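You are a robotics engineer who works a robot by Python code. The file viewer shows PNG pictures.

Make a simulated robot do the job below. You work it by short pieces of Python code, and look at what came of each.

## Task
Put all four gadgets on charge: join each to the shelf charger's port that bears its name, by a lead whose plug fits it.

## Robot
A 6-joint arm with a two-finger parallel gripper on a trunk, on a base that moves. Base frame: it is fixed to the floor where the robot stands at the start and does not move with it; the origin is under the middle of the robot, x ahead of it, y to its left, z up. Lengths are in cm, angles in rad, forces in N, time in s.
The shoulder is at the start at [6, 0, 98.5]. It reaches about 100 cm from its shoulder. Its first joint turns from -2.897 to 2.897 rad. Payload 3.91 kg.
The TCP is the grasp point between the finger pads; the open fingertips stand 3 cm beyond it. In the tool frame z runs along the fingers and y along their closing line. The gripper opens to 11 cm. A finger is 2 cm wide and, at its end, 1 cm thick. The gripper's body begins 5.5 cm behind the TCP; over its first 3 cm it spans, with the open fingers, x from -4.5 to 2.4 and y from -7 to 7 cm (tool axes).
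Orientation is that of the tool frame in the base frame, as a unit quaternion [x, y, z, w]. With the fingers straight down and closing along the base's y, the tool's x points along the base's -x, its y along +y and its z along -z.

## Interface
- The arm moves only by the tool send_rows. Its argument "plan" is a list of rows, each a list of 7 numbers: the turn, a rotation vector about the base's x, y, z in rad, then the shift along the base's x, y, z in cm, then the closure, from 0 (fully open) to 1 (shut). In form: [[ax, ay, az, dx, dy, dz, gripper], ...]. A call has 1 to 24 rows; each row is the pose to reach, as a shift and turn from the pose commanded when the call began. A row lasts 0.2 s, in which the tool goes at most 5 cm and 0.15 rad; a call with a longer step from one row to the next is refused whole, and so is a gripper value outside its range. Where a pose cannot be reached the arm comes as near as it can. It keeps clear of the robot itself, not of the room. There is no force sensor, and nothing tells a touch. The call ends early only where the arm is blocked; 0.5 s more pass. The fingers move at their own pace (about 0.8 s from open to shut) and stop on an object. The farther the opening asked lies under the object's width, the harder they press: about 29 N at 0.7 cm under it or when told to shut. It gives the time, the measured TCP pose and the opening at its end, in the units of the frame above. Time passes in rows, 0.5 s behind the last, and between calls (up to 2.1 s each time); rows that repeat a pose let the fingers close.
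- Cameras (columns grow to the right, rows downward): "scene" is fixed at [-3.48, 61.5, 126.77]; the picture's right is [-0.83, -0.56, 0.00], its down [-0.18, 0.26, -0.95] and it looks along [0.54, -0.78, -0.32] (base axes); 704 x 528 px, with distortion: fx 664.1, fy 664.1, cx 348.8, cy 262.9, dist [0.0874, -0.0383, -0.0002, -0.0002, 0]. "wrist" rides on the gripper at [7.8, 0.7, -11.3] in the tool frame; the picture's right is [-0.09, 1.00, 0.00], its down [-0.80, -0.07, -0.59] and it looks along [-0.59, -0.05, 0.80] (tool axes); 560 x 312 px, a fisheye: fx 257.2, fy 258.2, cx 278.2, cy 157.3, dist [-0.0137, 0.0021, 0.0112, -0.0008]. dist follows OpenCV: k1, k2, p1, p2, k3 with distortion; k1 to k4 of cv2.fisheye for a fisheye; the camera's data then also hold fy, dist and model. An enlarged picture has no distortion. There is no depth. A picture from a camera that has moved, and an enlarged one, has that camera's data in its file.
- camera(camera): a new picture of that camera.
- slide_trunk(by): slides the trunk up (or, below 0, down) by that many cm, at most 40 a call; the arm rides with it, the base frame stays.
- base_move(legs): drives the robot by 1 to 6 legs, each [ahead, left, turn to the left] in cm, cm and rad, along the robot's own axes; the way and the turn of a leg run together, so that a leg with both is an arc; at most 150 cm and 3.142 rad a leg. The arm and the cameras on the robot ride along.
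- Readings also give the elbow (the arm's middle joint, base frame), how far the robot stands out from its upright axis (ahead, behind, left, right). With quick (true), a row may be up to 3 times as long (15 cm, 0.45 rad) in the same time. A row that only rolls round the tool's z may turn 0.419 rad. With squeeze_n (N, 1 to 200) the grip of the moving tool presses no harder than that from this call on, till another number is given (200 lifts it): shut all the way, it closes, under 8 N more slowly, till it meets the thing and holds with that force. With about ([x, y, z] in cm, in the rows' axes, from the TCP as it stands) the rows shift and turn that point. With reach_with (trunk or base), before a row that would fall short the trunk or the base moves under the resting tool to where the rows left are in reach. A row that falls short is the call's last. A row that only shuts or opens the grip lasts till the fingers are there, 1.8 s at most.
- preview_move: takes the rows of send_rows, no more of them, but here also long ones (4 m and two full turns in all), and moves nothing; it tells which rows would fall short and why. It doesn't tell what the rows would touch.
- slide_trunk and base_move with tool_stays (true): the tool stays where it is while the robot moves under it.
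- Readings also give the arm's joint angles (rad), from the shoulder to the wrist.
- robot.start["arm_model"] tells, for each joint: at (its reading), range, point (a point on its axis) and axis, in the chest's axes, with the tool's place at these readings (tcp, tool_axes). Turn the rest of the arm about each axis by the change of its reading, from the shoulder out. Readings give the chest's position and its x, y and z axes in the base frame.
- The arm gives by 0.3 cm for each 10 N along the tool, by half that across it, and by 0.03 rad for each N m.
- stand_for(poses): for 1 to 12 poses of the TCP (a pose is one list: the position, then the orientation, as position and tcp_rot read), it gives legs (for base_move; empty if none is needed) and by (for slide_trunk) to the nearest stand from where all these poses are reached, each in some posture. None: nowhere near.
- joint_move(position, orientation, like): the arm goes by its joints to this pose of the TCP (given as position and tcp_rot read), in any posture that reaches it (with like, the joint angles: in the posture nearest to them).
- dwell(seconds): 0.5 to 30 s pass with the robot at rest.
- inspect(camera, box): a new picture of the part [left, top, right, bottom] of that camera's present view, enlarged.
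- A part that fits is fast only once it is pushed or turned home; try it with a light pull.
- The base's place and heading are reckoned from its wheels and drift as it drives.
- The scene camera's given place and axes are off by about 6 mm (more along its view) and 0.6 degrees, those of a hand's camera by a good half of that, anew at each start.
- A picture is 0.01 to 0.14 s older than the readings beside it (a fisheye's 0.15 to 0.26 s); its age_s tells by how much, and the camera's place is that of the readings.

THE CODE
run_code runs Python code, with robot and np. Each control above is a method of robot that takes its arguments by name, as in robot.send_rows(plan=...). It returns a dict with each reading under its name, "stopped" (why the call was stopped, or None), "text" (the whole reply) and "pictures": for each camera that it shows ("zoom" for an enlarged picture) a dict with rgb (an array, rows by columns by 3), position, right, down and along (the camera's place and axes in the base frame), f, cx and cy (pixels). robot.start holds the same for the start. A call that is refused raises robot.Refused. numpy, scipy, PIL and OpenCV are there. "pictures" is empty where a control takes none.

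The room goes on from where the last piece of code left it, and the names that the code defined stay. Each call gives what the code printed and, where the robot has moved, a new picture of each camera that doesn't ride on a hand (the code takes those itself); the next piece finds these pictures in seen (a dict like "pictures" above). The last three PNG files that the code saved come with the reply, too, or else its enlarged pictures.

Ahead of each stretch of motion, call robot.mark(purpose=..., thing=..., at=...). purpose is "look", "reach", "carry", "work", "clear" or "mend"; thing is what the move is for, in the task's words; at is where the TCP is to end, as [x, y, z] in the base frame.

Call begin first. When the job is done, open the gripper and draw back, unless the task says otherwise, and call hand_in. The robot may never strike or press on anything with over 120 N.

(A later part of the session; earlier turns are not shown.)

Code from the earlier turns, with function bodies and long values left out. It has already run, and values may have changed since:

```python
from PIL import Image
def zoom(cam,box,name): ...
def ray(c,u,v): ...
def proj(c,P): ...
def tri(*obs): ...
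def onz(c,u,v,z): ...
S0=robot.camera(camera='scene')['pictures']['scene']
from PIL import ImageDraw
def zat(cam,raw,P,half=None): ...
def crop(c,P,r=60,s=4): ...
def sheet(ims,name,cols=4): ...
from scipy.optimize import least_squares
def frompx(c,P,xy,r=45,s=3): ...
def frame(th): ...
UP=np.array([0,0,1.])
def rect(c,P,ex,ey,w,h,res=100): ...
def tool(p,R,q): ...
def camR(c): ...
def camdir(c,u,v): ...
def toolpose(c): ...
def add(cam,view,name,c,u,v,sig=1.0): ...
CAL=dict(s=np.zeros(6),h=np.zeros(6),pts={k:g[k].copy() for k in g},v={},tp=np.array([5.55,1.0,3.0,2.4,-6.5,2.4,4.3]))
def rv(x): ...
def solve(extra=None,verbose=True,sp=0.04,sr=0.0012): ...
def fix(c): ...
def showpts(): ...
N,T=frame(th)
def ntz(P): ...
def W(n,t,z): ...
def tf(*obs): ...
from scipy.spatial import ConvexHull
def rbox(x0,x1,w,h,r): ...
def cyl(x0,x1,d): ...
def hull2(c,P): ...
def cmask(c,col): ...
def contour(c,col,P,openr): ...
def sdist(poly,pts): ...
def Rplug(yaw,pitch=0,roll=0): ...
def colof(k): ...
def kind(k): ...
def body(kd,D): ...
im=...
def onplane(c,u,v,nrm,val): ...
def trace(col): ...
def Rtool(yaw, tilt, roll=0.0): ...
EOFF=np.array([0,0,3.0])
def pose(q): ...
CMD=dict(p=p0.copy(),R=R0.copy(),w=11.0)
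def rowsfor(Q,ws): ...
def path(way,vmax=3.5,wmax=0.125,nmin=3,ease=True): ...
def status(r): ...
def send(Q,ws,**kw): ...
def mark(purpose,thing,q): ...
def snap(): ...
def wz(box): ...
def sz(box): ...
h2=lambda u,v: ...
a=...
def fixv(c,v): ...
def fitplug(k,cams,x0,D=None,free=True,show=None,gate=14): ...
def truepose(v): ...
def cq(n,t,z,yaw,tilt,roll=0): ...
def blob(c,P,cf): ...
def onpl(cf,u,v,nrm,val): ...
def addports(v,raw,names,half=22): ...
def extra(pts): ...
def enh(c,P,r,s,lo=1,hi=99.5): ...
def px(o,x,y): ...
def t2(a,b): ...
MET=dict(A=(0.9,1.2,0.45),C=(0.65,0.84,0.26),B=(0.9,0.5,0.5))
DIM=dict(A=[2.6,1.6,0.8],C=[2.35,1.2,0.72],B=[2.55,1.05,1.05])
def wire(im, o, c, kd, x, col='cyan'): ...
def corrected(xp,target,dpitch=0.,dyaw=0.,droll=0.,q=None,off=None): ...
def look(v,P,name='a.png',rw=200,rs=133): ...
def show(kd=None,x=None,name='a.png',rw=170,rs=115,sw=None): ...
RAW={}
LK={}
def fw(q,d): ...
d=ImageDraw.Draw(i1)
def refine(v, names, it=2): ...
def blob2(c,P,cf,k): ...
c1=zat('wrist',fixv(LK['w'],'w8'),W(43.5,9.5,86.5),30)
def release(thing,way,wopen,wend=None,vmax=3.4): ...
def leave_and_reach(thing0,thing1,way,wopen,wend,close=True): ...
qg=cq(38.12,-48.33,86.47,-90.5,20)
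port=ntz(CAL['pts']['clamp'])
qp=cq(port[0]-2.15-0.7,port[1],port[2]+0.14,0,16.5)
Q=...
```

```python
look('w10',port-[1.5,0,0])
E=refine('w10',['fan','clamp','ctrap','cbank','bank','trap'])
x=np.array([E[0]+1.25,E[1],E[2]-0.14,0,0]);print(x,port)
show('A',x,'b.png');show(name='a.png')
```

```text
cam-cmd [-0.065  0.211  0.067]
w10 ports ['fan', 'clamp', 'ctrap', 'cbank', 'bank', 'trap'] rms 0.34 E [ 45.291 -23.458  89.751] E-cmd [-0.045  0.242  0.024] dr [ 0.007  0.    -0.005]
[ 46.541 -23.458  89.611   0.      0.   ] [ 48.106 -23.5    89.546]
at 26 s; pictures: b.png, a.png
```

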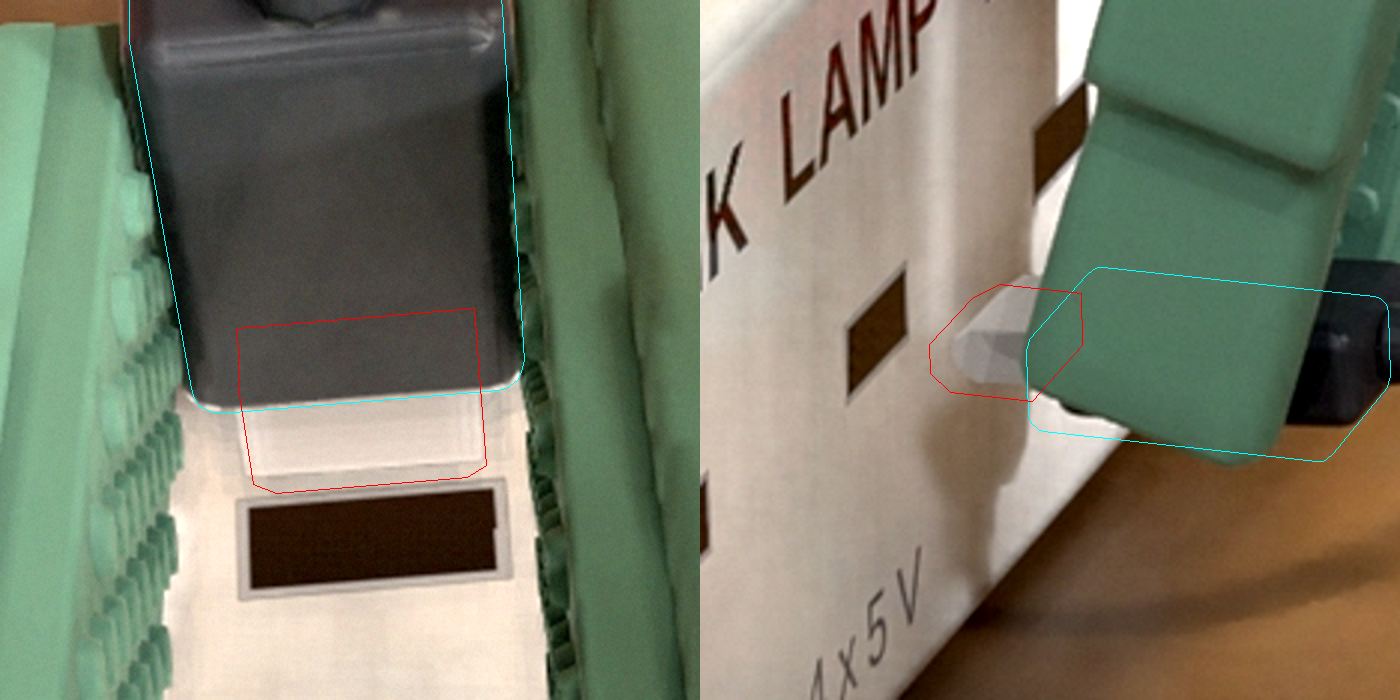

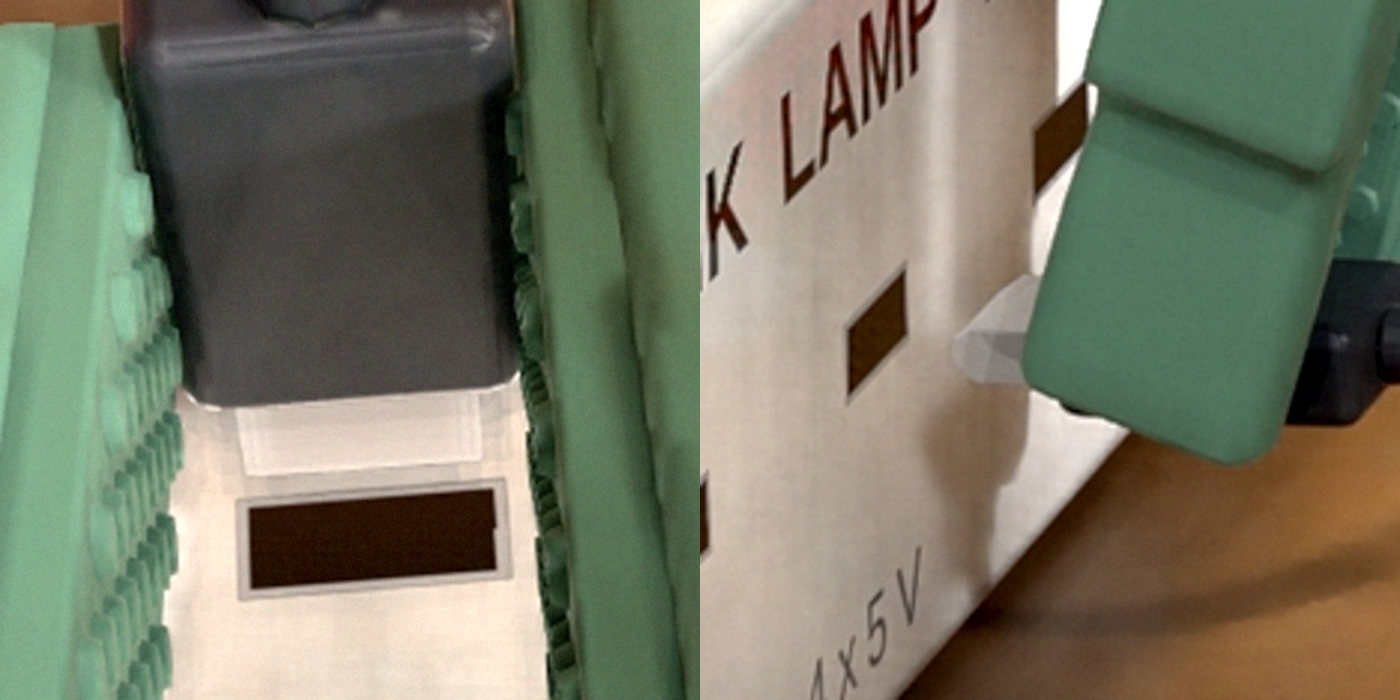

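```python
def show(kd=None,x=None,name='a.png',P=None,hw=2.15,hs=3.5,S=800):
    cw=fixv(LK['a'],LK['v']);cs=fix(LK['b']);P=W(*(LK['P'] if P is None else P));out=[]
    for c,h in((cw,hw),(cs,hs)):
        r_=int(h*c['f']/((P-c['position'])@c['along']));u,v=proj(c,P)[0];u=int(round(u));v=int(round(v))
        a=np.array(Image.fromarray(c['rgb']).crop((u-r_,v-r_,u+r_,v+r_)).resize((S,S),Image.BICUBIC)).astype(float)
        l,hh=np.percentile(a,[0.5,99]);a=np.clip((a-l)/(hh-l),0,1)**0.8
        im=Image.fromarray((a*255).astype(np.uint8));o_=(u-r_,v-r_,S/(2*r_))
        if kd:wire(im,o_,c,kd,x)
        out+=[im,o_]
    LK.update(cw=cw,cs=cs,o1=out[1],o2=out[3],S=S);sheet([out[0],out[2]],name)
REL=dict(A=3.37,C=3.15,B=3.35)
def wire(im,o,c,kd,x,col='cyan'):
    d=ImageDraw.Draw(im);R=Rplug(x[3],x[4] if len(x)>4 else 0,x[5] if len(x)>5 else 0)
    def to(P):
        uv=proj(c,W(*x[:3])+np.array(P)@R.T);return [((u-o[0]+.5)*o[2]-.5,(v-o[1]+.5)*o[2]-.5) for u,v in uv]
    L,w_,h=MET[kd]
    if kd=='B':M=np.concatenate([cyl(0,L-0.2,w_),cyl(L,L,w_-0.2)])
    else:
        e=0.1 if kd=='A' else 0.06
        M=np.array([[xx,sy*(w_/2-ee),sz*(h/2-ee)] for xx,ee in((0,0),(L-0.2,0),(L,e)) for sy in(-1,1) for sz in(-1,1)])
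    for P,cl in((body(kd,DIM[kd]),col),(M,'red'),(np.concatenate([cyl(-REL[kd],-REL[kd],0.48),cyl(-DIM[kd][0],-DIM[kd][0],0.6)]),'yellow')):
        uv=np.array(to(P));hh=uv[ConvexHull(uv).vertices];d.line([tuple(q) for q in hh]+[tuple(hh[0])],fill=cl)
    return im
def fitclicks(wp,sp_,x0):
    def f(x):
        R=Rplug(x[3],x[4]);r=[]
        for c,o_,pts,dx in((LK['cw'],LK['o1'],wp,0),(LK['cs'],LK['o2'],sp_,LK['S'])):
            for m,(a,b) in pts:r+=list(proj(c,W(*x[:3])+R@np.array(m,float))[0]-np.array(px(o_,a-dx,b)))
        return np.array(r+[(x[3]-x0[3])/0.01])
    o_=least_squares(f,x0,x_scale=[.1,.1,.1,.02,.02]);print('fit',o_.x[:3],np.degrees(o_.x[3:]),'res',o_.fun.round(1));return o_.x
x=np.array([46.33,-23.49,89.76,0,np.radians(4)])
show('A',x,'b.png',P=port-[2.3,0,0])
```

```text
at 26 s; pictures: b.png
```

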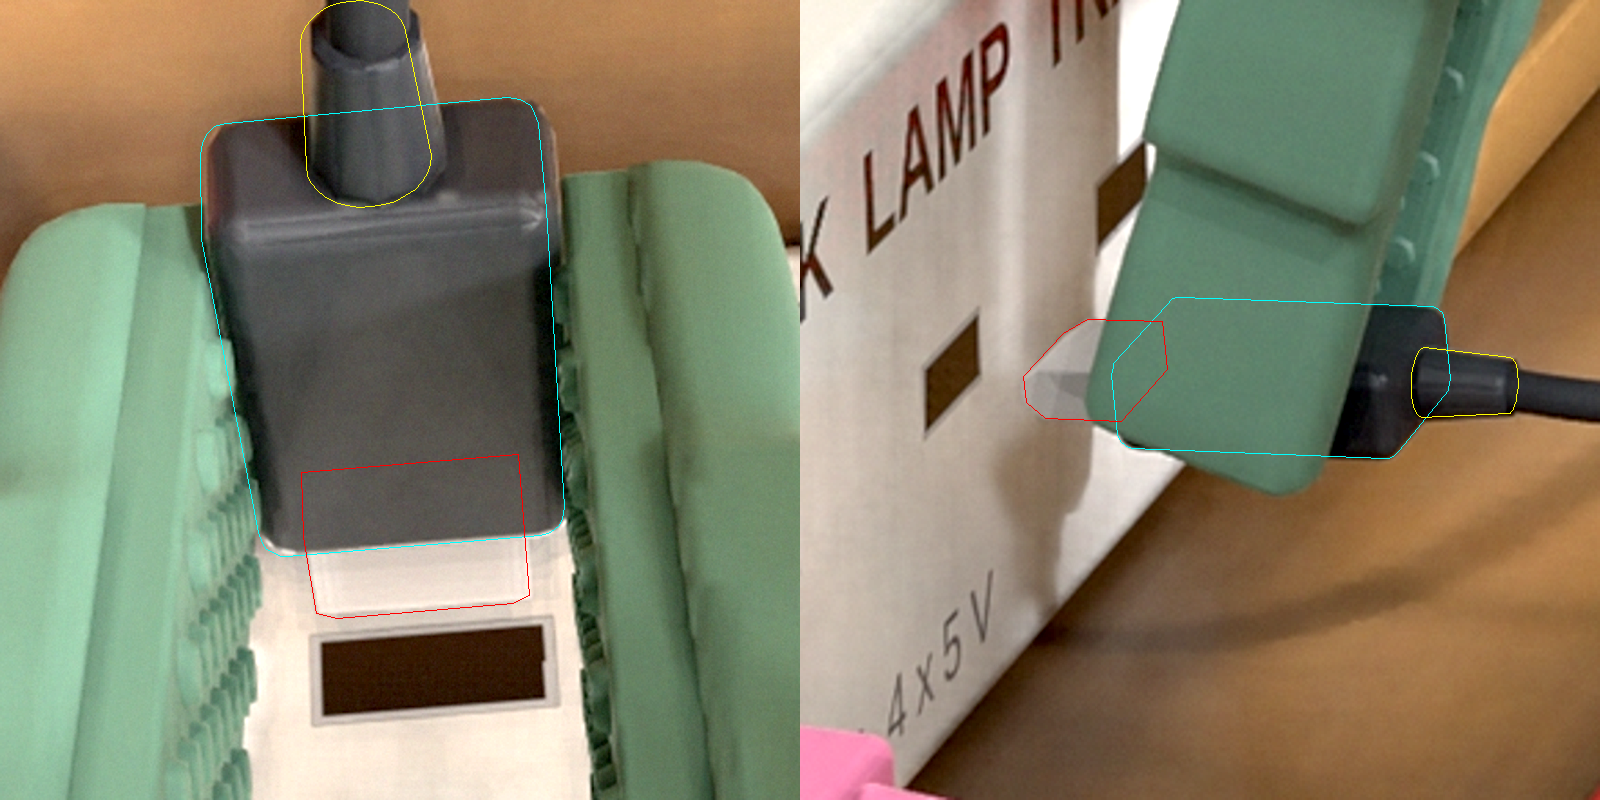

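```python
def tomouth(thing,kd,x,E,gap=0.1,bias=(0,0,0),dyaw=None):
    off=E-CMD['q'][:3];L=MET[kd][0]
    qm=corrected(x[:3],port-[L+gap,0,0]+bias,dpitch=np.degrees(x[4]),dyaw=-np.degrees(x[3]) if dyaw is None else dyaw,off=off);print(qm,CMD['q'])
    mark('work',thing,fw(qm,L+gap+0.35))
    d=qm[0]-CMD['q'][0];q1=fw(qm,-max(0,d)*0.45)
    return send([(CMD['q']+q1)/2,q1,qm],0)
x[3]=np.radians(-0.7)
r=tomouth('black lead into the charger port LAMP','A',x,E,bias=(0,0.04,0))
```

```text
[ 46.114 -23.682  89.44    0.7    20.5     0.   ] [ 45.336 -23.7    89.726   0.     16.5     0.   ]
t 27.0 E [ 46.061 -23.471  89.408] dp [-0.047  0.199 -0.03 ] dr [ 0.005  0.002 -0.002] w 1.58 stop None J [0.117, 0.456, 0.0, 1.791, 0.278, 0.59, -0.651] trunk [-40.0, 14.0]
at 27 s; pictures: scene
```

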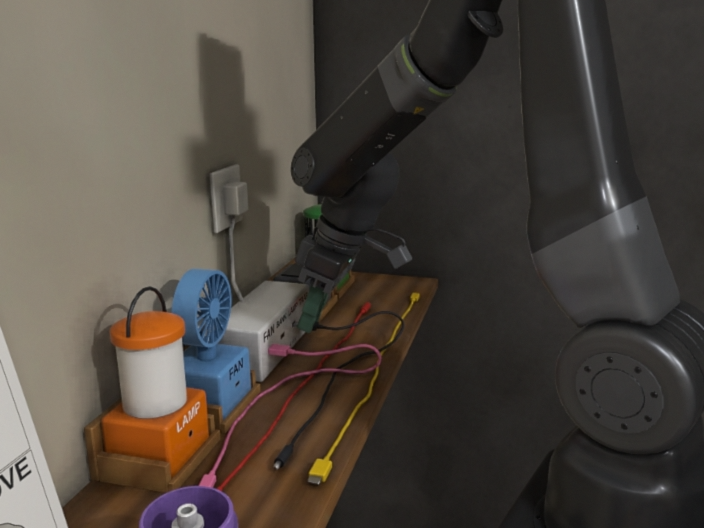

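```python
look('w11',port-[1.8,0,0])
E=refine('w11',['fan','ctrap','cbank','bank','trap'])
show('A',np.concatenate([port-[1.0,0,0],[0,0]]),'a.png')
```

```text
cam-cmd [-0.182  0.256  0.036]
w11 ports ['fan', 'ctrap', 'cbank', 'bank', 'trap'] rms 0.21 E [ 46.059 -23.461  89.438] E-cmd [-0.055  0.221 -0.001] dr [0.003 0.001 0.001]
at 27 s; pictures: a.png
```

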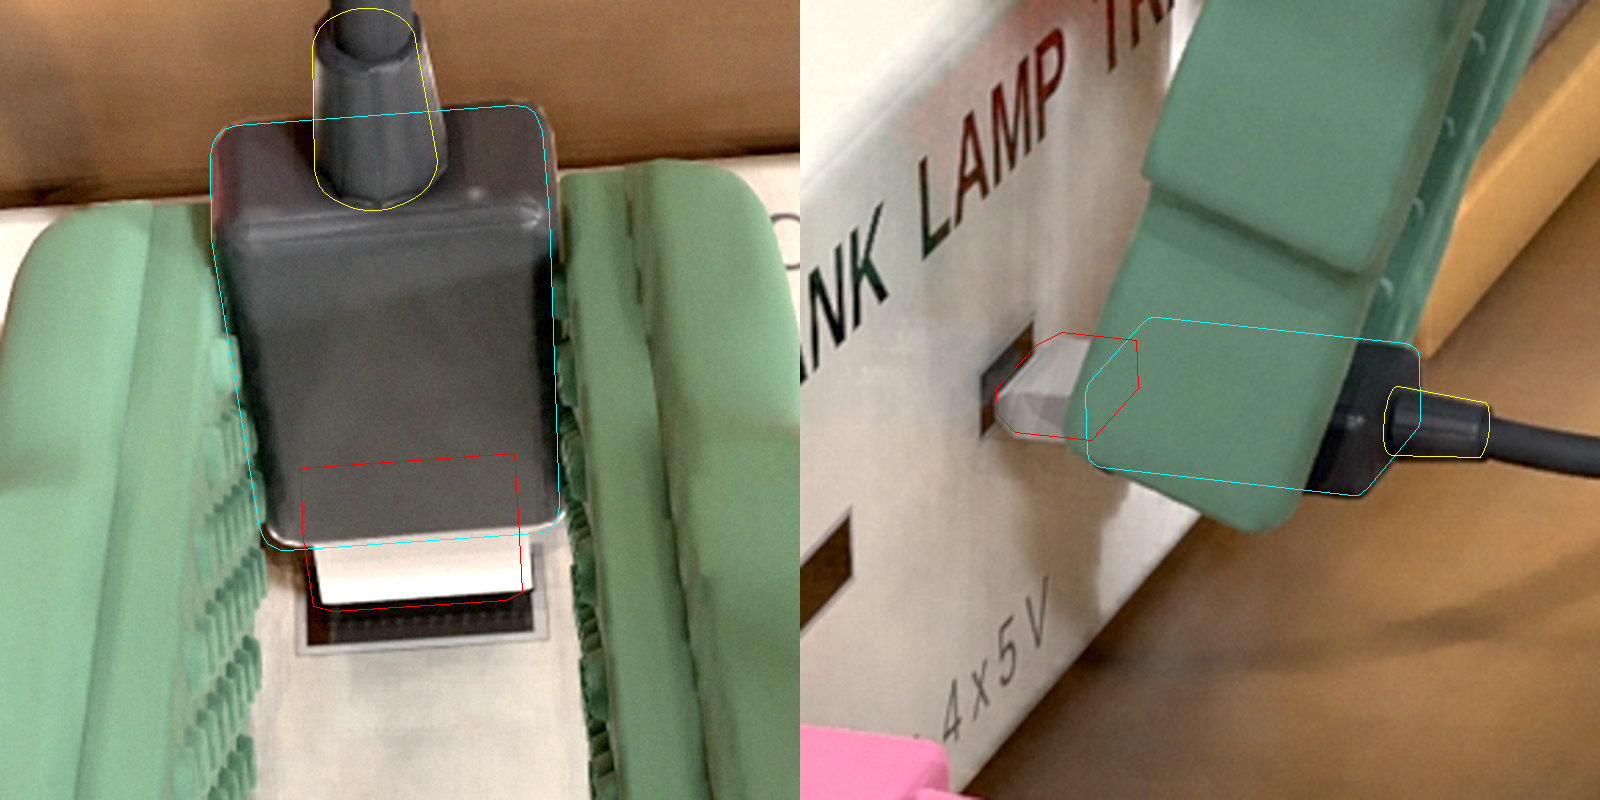

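```python
def home(thing,dist,dt=0,dz=0,over=0.5,pull=0.17):
    q0=CMD['q']+[0,dt,dz,0,0,0]
    mark('work',thing,fw(q0,dist))
    ds=[0.1,0.4]+list(np.linspace(0.4,dist+over,4)[1:])+[dist+over]
    r=send([fw(q0,d) for d in ds],0)
    if r['stopped']:return r
    mark('work',thing+', light pull',fw(q0,dist-pull))
    return send([fw(q0,dist+0.1),fw(q0,dist-pull)],0)
r=home('black lead into the charger port LAMP',1.0,-0.04,0.02)
```

```text
t 28.6 E [ 47.147 -23.619  89.488] dp [-0.436  0.098  0.04 ] dr [ 0.002  0.011 -0.   ] w 1.58 stop None J [0.103, 0.475, 0.0, 1.761, 0.257, 0.606, -0.618] trunk [-40.0, 14.0]
t 29.4 E [ 47.139 -23.604  89.463] dp [0.187 0.113 0.   ] dr [ 0.002 -0.003 -0.   ] w 1.58 stop None J [0.108, 0.468, 0.0, 1.772, 0.274, 0.588, -0.637] trunk [-40.0, 14.0]
at 29 s; pictures: scene
```

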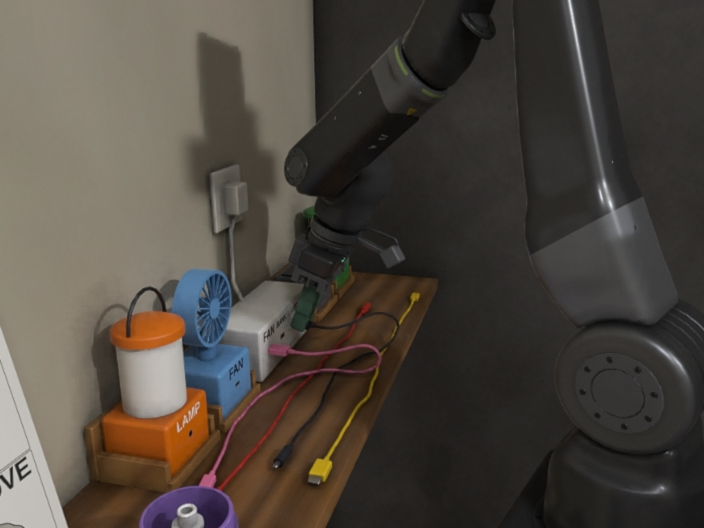

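```python
look('w12',port-[1.3,0,0])
E=refine('w12',['fan','lamp','ctrap','cbank','bank','trap'])
show('A',np.concatenate([port,[0,0]]),'a.png')
Image.fromarray(LK['w']['rgb']).resize((1120,624),Image.LANCZOS).save('w.png')
b2=sz([170,430,286,518]);Image.fromarray(b2['rgb']).save('b.png')
# red and pink plugs from the earlier wrist close-up
print('redA',[onpl(fixv(c1,'w8'),u,v,UP,86.89) for u,v in((452,451),(527,450),(482,490),(440,483))])
print('pinkS',[onpl(fixv(c1,'w8'),u,v,UP,86.8) for u,v in((358,497),(412,492),(397,517),(345,525))])
```

```text
cam-cmd [0.042 0.162 0.157]
w12 ports ['fan', 'lamp', 'ctrap', 'cbank', 'bank', 'trap'] rms 0.16 E [ 47.098 -23.499  89.458] E-cmd [ 0.154  0.222 -0.001] dr [ 0.002 -0.006  0.001]
redA [array([42.104,  9.369, 86.89 ]), array([42.376, 12.598, 86.89 ]), array([43.999, 12.987, 86.89 ]), array([43.462, 10.555, 86.89 ])]
pinkS [array([43.81,  7.55, 86.8 ]), array([43.819,  9.887, 86.8  ]), array([45.063, 10.637, 86.8  ]), array([45.245,  8.425, 86.8  ])]
at 29 s; pictures: a.png, w.png, b.png
```

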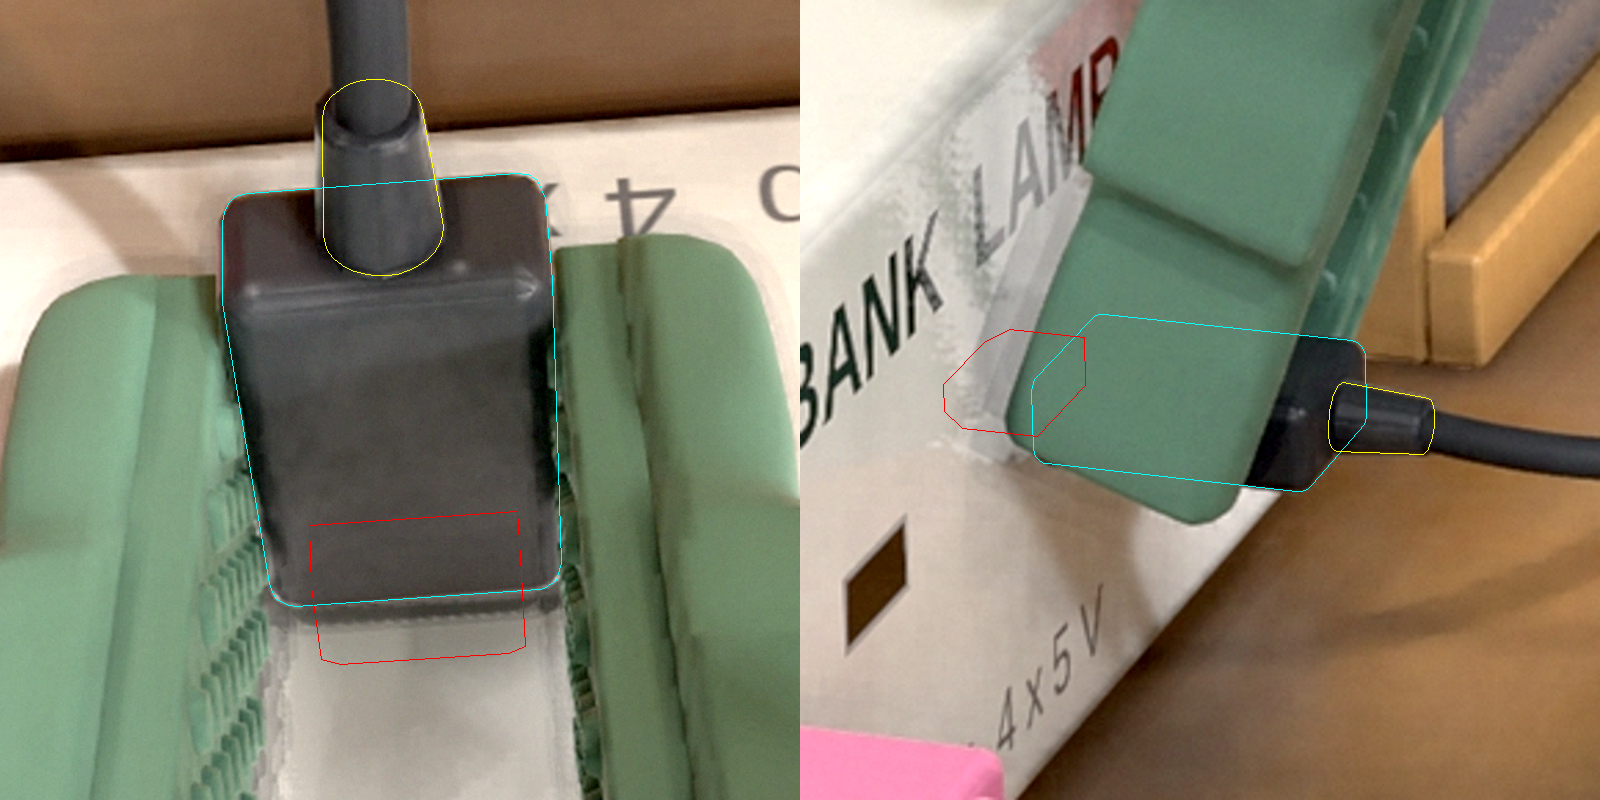

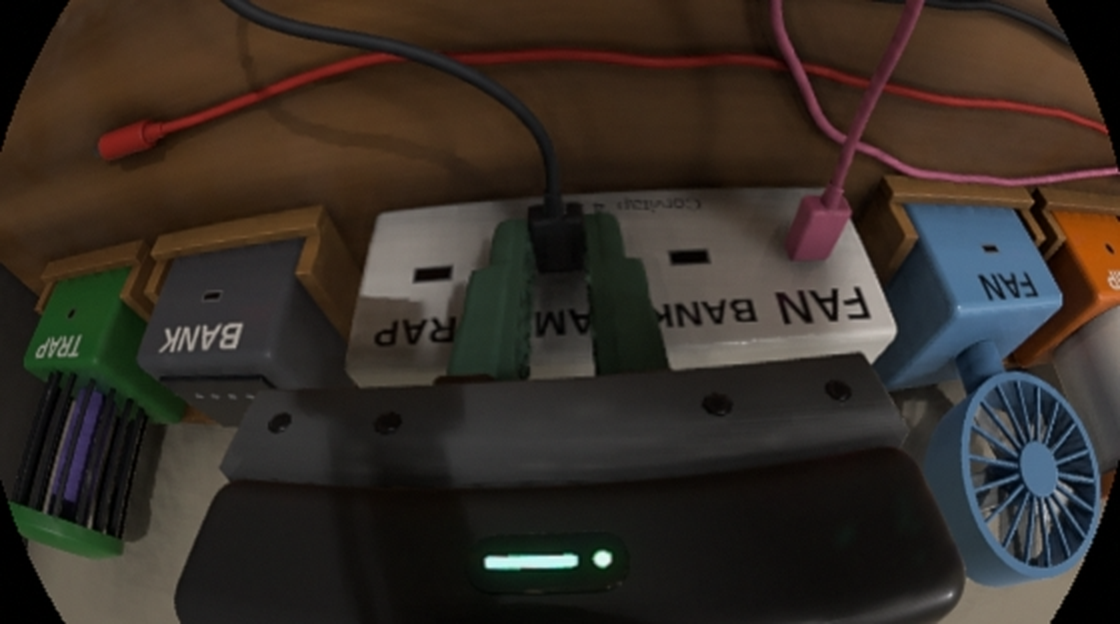

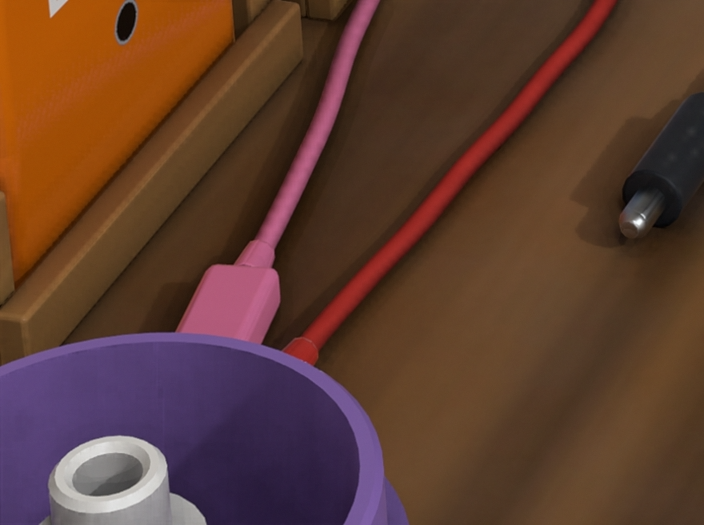

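```python
print('wall plug',[onplane(S0,u,v,T,-21.3) for u,v in((247,183),(247,212),(225,200))])
qpre=cq(42.8,11.9,91.0,90,1)
way=[cq(40.5,-12,97,25,14),cq(39.8,5,96.5,70,5),qpre]
q,up,Q,k=release('',way,2.8);print(robot.preview_move(plan=rowsfor(Q[:24],[2.8]*24))['text'])
r=leave_and_reach('black lead','red lead, charger plug',way,2.8,2.6,close=False)
```

```text
wall plug [array([ 53.201, -21.3  , 110.176]), array([ 53.438, -21.3  , 106.201]), array([ 56.582, -21.3  , 107.679])]
every row is in reach
t 31.1 E [ 46.955 -23.397  89.413] dp [ 0.002  0.321 -0.05 ] dr [ 0.002 -0.003 -0.   ] w 2.78 stop None J [0.108, 0.468, 0.0, 1.775, 0.274, 0.586, -0.641] trunk [-40.0, 14.0]
18
t 35.7 E [42.855 12.075 91.081] dp [-0.021  0.371  0.04 ] dr [ 0.001  0.001 -0.004] w 2.57 stop None J [-0.827, 0.415, 0.0, 1.785, 0.019, 0.934, -1.066] trunk [-40.0, 14.0]
at 36 s; pictures: scene
```

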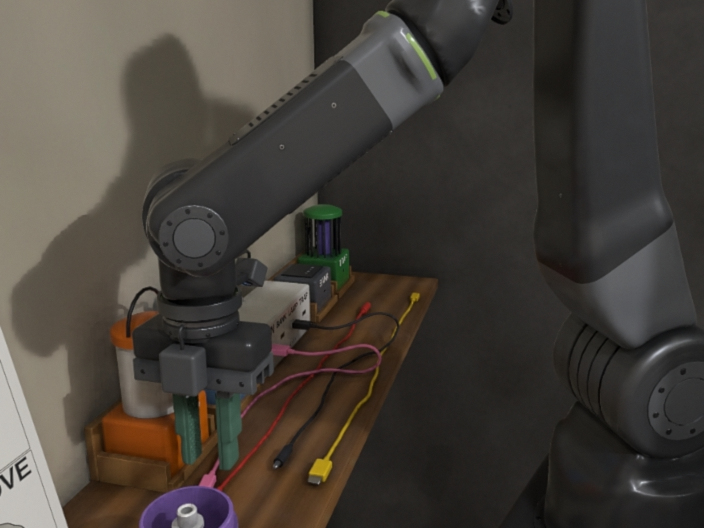

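```python
look('w13',(43.3,11,86.8))
E=refine('w13',['lamp','fan'])
Image.fromarray(LK['w']['rgb']).resize((1120,624),Image.LANCZOS).save('w.png')
a=zat('wrist',fixv(LK['w'],'w13'),W(43.6,10.5,86.5),42);ca=fixv(a,'w13')
im=rect(ca,W(43.6,10.5,86.89),N,-T,8,8,100);d=ImageDraw.Draw(im)
for i in range(9):
    d.line([(i*100,0),(i*100,12)],fill='white');d.text((i*100+2,12),'%.1f'%(39.6+i));d.line([(0,i*100),(12,i*100)],fill='white');d.text((14,i*100),'%.1f'%(14.5-i))
im.save('a.png')
Image.fromarray(sz([90,260,310,425])['rgb']).save('b.png')
```

```text
cam-cmd [-0.072  0.21   0.118]
Traceback (most recent call last):
  File "code40", line 3, in <module>
    E=refine('w13',['lamp','fan'])
  File "code26", line 7, in refine
    raw=RAW[v];Zs={k:zat('wrist',fixv(raw,v),CAL['pts'][k],22) for k in names};ob={}
                     ~~~^^^^^^^^^^^^^^^^^^^^^^^^^^^^^^^^^^^^^^
  File "code6", line 9, in zat
    return robot.inspect(camera=cam,box=box)['pictures']['zoom']
           ~~~~~~~~~~~~~^^^^^^^^^^^^^^^^^^^^
Refused: -96 is not a number from 0 to 312
at 36 s; pictures: a.png
```

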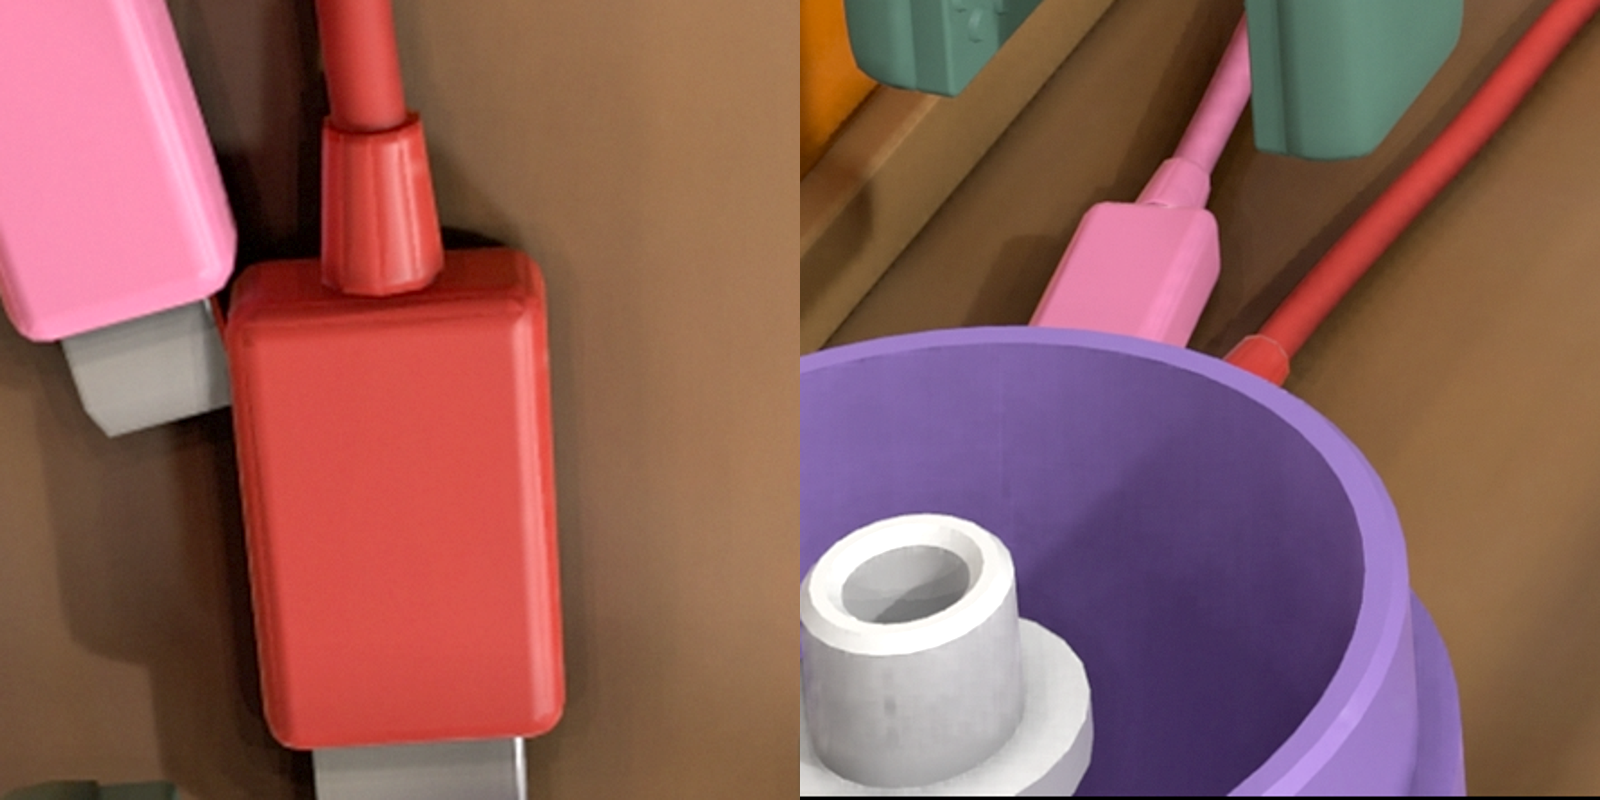

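```python
def visible(v,k):
    u,vv=proj(fixv(RAW[v],v),CAL['pts'][k])[0];return 15<u<545 and 8<vv<190
def topview(c,n,t,z,size=8,name='a.png',marks=()):
    res=800/size;im=rect(c,W(n,t,z),N,-T,size,size,res);a=np.array(im).astype(float);a=(np.clip(a/np.percentile(a,99),0,1)**0.8*255).astype(np.uint8);im=Image.fromarray(a);d=ImageDraw.Draw(im)
    for i in range(int(np.ceil(n-size/2)),int(n+size/2)+1):
        x_=(i-n+size/2)*res;d.line([(x_,0),(x_,12)],fill='white');d.text((x_+2,12),str(i))
    for i in range(int(np.ceil(t-size/2)),int(t+size/2)+1):
        y_=(t+size/2-i)*res;d.line([(0,y_),(12,y_)],fill='white');d.text((14,y_),str(i))
    for poly in marks:d.line([((a_-n+size/2)*res,(t+size/2-b_)*res) for a_,b_ in list(poly)+[poly[0]]],fill='lime')
    if name:im.save(name)
    return im
def fingers(n,t,yaw,w_):
    f=np.array([np.cos(np.radians(yaw)),np.sin(np.radians(yaw))]);l=np.array([-f[1],f[0]])
    return [[np.array([n,t])+a*f+s*b*l for a,b in((-1,w_/2),(1,w_/2),(1,w_/2+1),(-1,w_/2+1))] for s in(-1,1)]
Image.fromarray(LK['w']['rgb']).resize((1120,624),Image.LANCZOS).save('w.png')
a=zat('wrist',fixv(LK['w'],'w13'),W(43.6,10.5,86.5),42);ca=fixv(a,'w13')
topview(ca,43.6,10.5,86.75,marks=fingers(43.2,12.0,90,2.4))
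pp,RR=truepose('w13');print(ntz(pp+RR@EOFF),CMD['q'])
x=fitplug('redA',[ca],np.array([43.2,12.95,86.47,np.pi/2]),free=False,gate=25)
b=sz([90,300,290,450]);Image.fromarray(b['rgb']).save('b.png')
```

```text
[42.823 11.908 91.158] [42.88 11.7  91.04 90.    1.    0.  ]
redA [43.429 12.949 86.566] 88.4 [2.58  1.711 0.84 ] bottom 86.146
at 36 s; pictures: w.png, a.png, b.png
```

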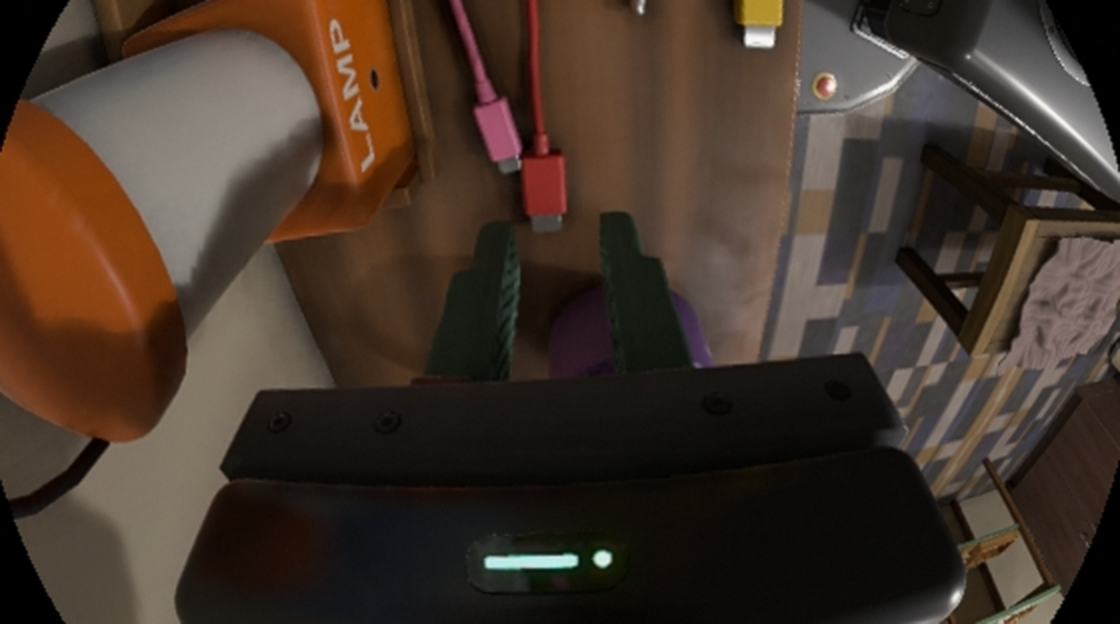

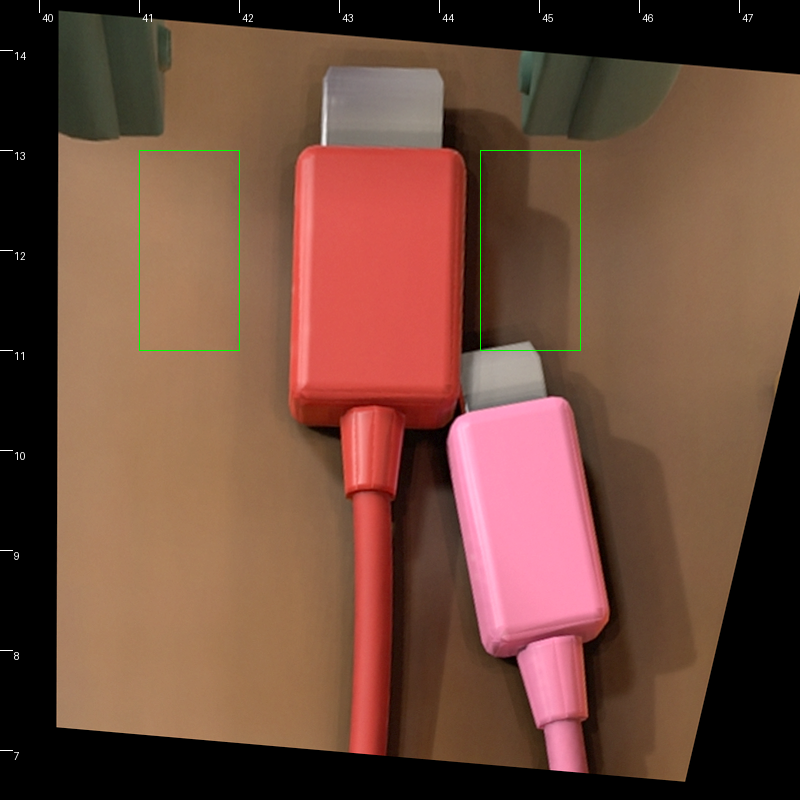

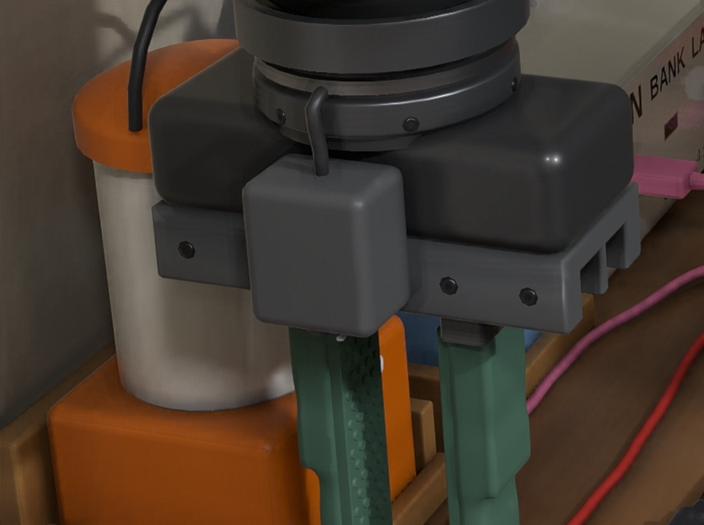

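```python
qg=np.array([43.45,11.54,86.19,88.5,1,0])
mark('reach','red lead, charger plug',qg)
Q=path([[43.42,12.2,88.2,88.5,1,0],[43.45,12.2,86.35,88.5,1,0],qg],vmax=1.1)
print(Q[:,:3])
r=send(list(Q)+[qg,qg],[2.6]*(len(Q)+1)+[0])
```

```text
[[42.932 11.75  90.853]
 [43.082 11.893 90.29 ]
 [43.285 12.087 89.383]
 [43.411 12.196 88.399]
 [43.437 12.2   87.399]
 [43.449 12.2   86.45 ]
 [43.45  11.74  86.201]
 [43.45  11.54  86.19 ]]
t 38.5 E [43.437 11.919 86.18 ] dp [-0.007  0.383 -0.01 ] dr [-0.001  0.002 -0.005] w 1.59 stop None J [-0.815, 0.518, 0.0, 1.815, 0.021, 0.801, -1.056] trunk [-40.0, 14.0]
at 39 s; pictures: scene
```

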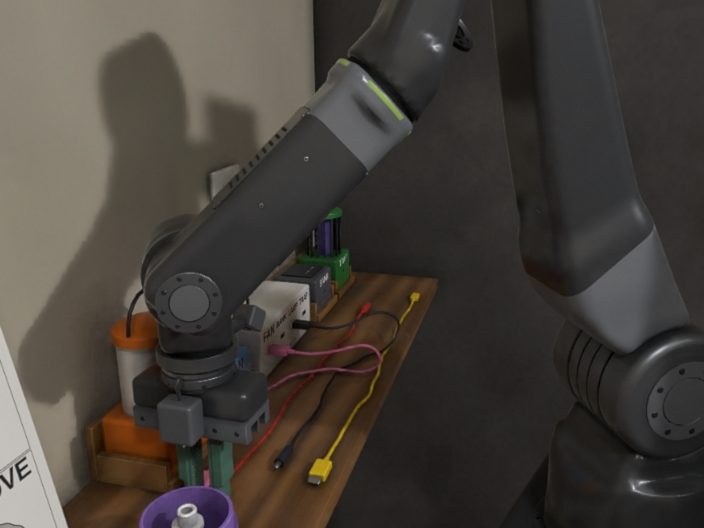

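```python
look('w14',(43.4,11.6,86.7))
Image.fromarray(LK['w']['rgb']).resize((1120,624),Image.LANCZOS).save('w.png')
pp,RR=truepose('w14');print(ntz(pp+RR@EOFF),CMD['q'])
x=fitplug('redA',[fixv(LK['a'],'w14')],np.array([43.43,12.95,86.5,np.radians(88.5)]),free=False,gate=12)
```

```text
cam-cmd [ 0.089  0.142 -0.024]
[43.543 11.673 86.166] [43.45 11.54 86.19 88.5   1.    0.  ]
redA [43.463 12.979 86.417] 88.8 [2.58  1.861 0.84 ] bottom 85.997
at 39 s; pictures: a.png, w.png
```

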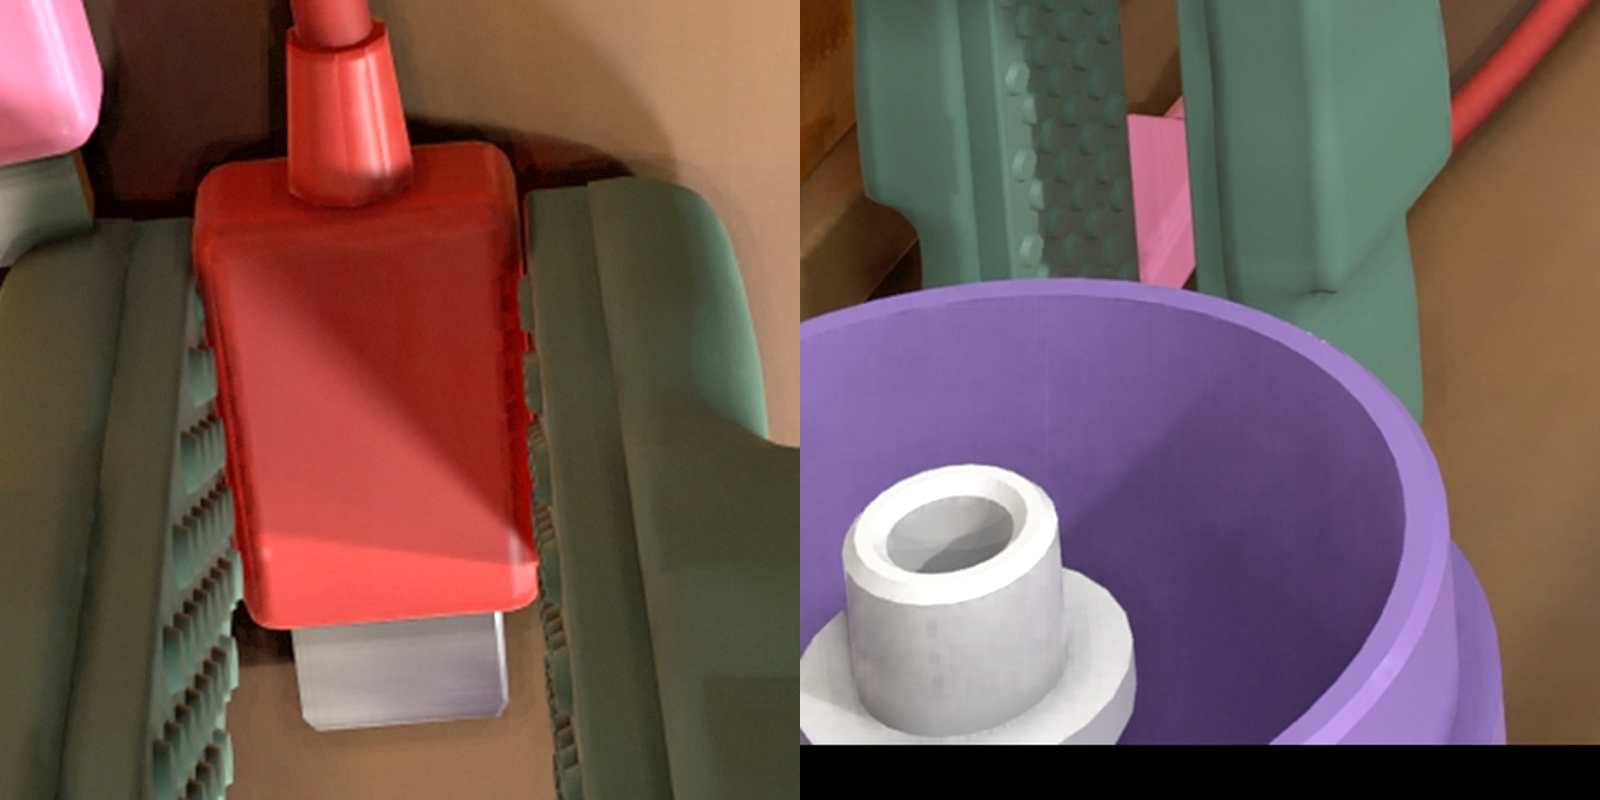

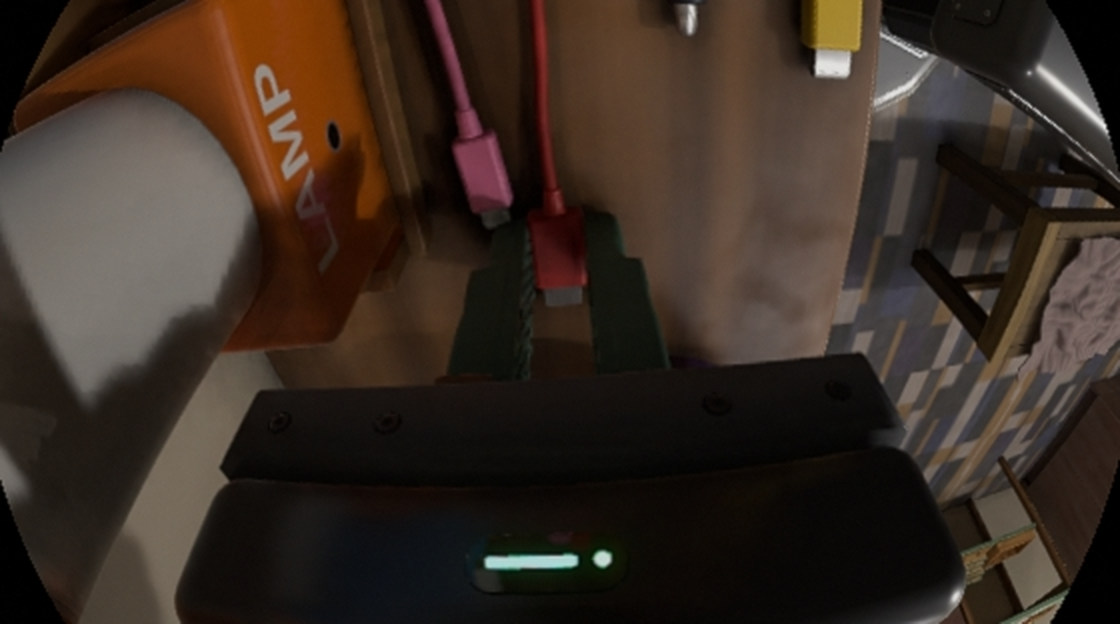

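```python
OFF=np.array([-0.05,0.22,0.0])
port=ntz(CAL['pts']['ctrap'])
qp=cq(port[0]-2.2-0.7,port[1],port[2]-0.26,0,1)
mark('carry','red lead to the charger port TRAP',qp)
Q=path([cq(42.3,11.7,91.5,86,1),cq(40.3,4,98.5,60,1),cq(40.5,-12,99.5,20,1),cq(43.2,-25,95,3,1),cq(44.7,-27.8,90.7,0,1),qp],vmax=3.2)
print(len(Q),robot.preview_move(plan=rowsfor(Q[:24],[0]*24))['text'])
r=send(Q,0)
```

```text
21 every row is in reach
t 43.8 E [ 45.148 -27.835  89.23 ] dp [-0.09   0.283 -0.056] dr [0.004 0.003 0.   ] w 1.59 stop None J [0.134, 0.581, 0.0, 1.585, 0.012, 0.963, -0.459] trunk [-40.0, 14.0]
at 44 s; pictures: scene
```

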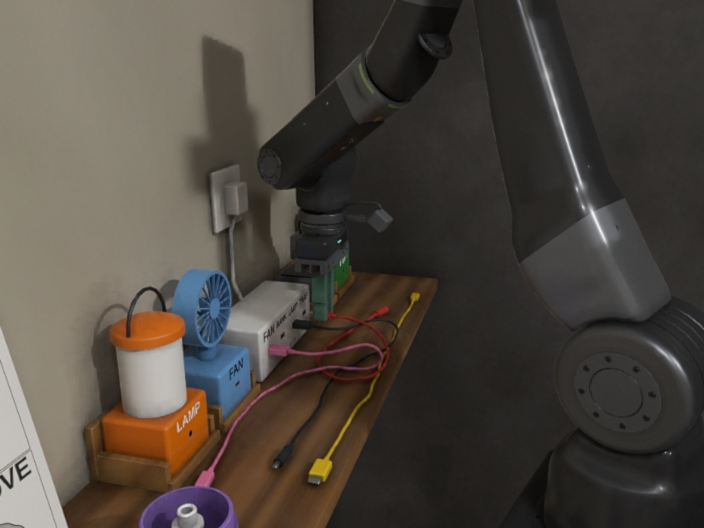

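```python
look('w15',port-[2.2,0,0])
E=refine('w15',[k for k in['fan','ctrap','cbank','bank','trap'] if visible('w15',k)])
x=np.array([E[0]+1.3,E[1],E[2]+0.26,0,0]);print(x,port)
show('A',x,'a.png')
Image.fromarray(LK['w']['rgb']).resize((1120,624),Image.LANCZOS).save('w.png')
Image.fromarray(sz([170,290,450,500])['rgb']).resize((1408,1050),Image.BICUBIC).save('b.png')
```

```text
cam-cmd [-0.115  0.001  0.031]
w15 ports ['fan', 'ctrap', 'cbank', 'bank', 'trap'] rms 0.2 E [ 45.087 -27.905  89.254] E-cmd [-0.159  0.225 -0.032] dr [0.004 0.002 0.003]
[ 46.387 -27.905  89.514   0.      0.   ] [ 48.096 -27.91   89.546]
at 44 s; pictures: a.png, w.png, b.png
```

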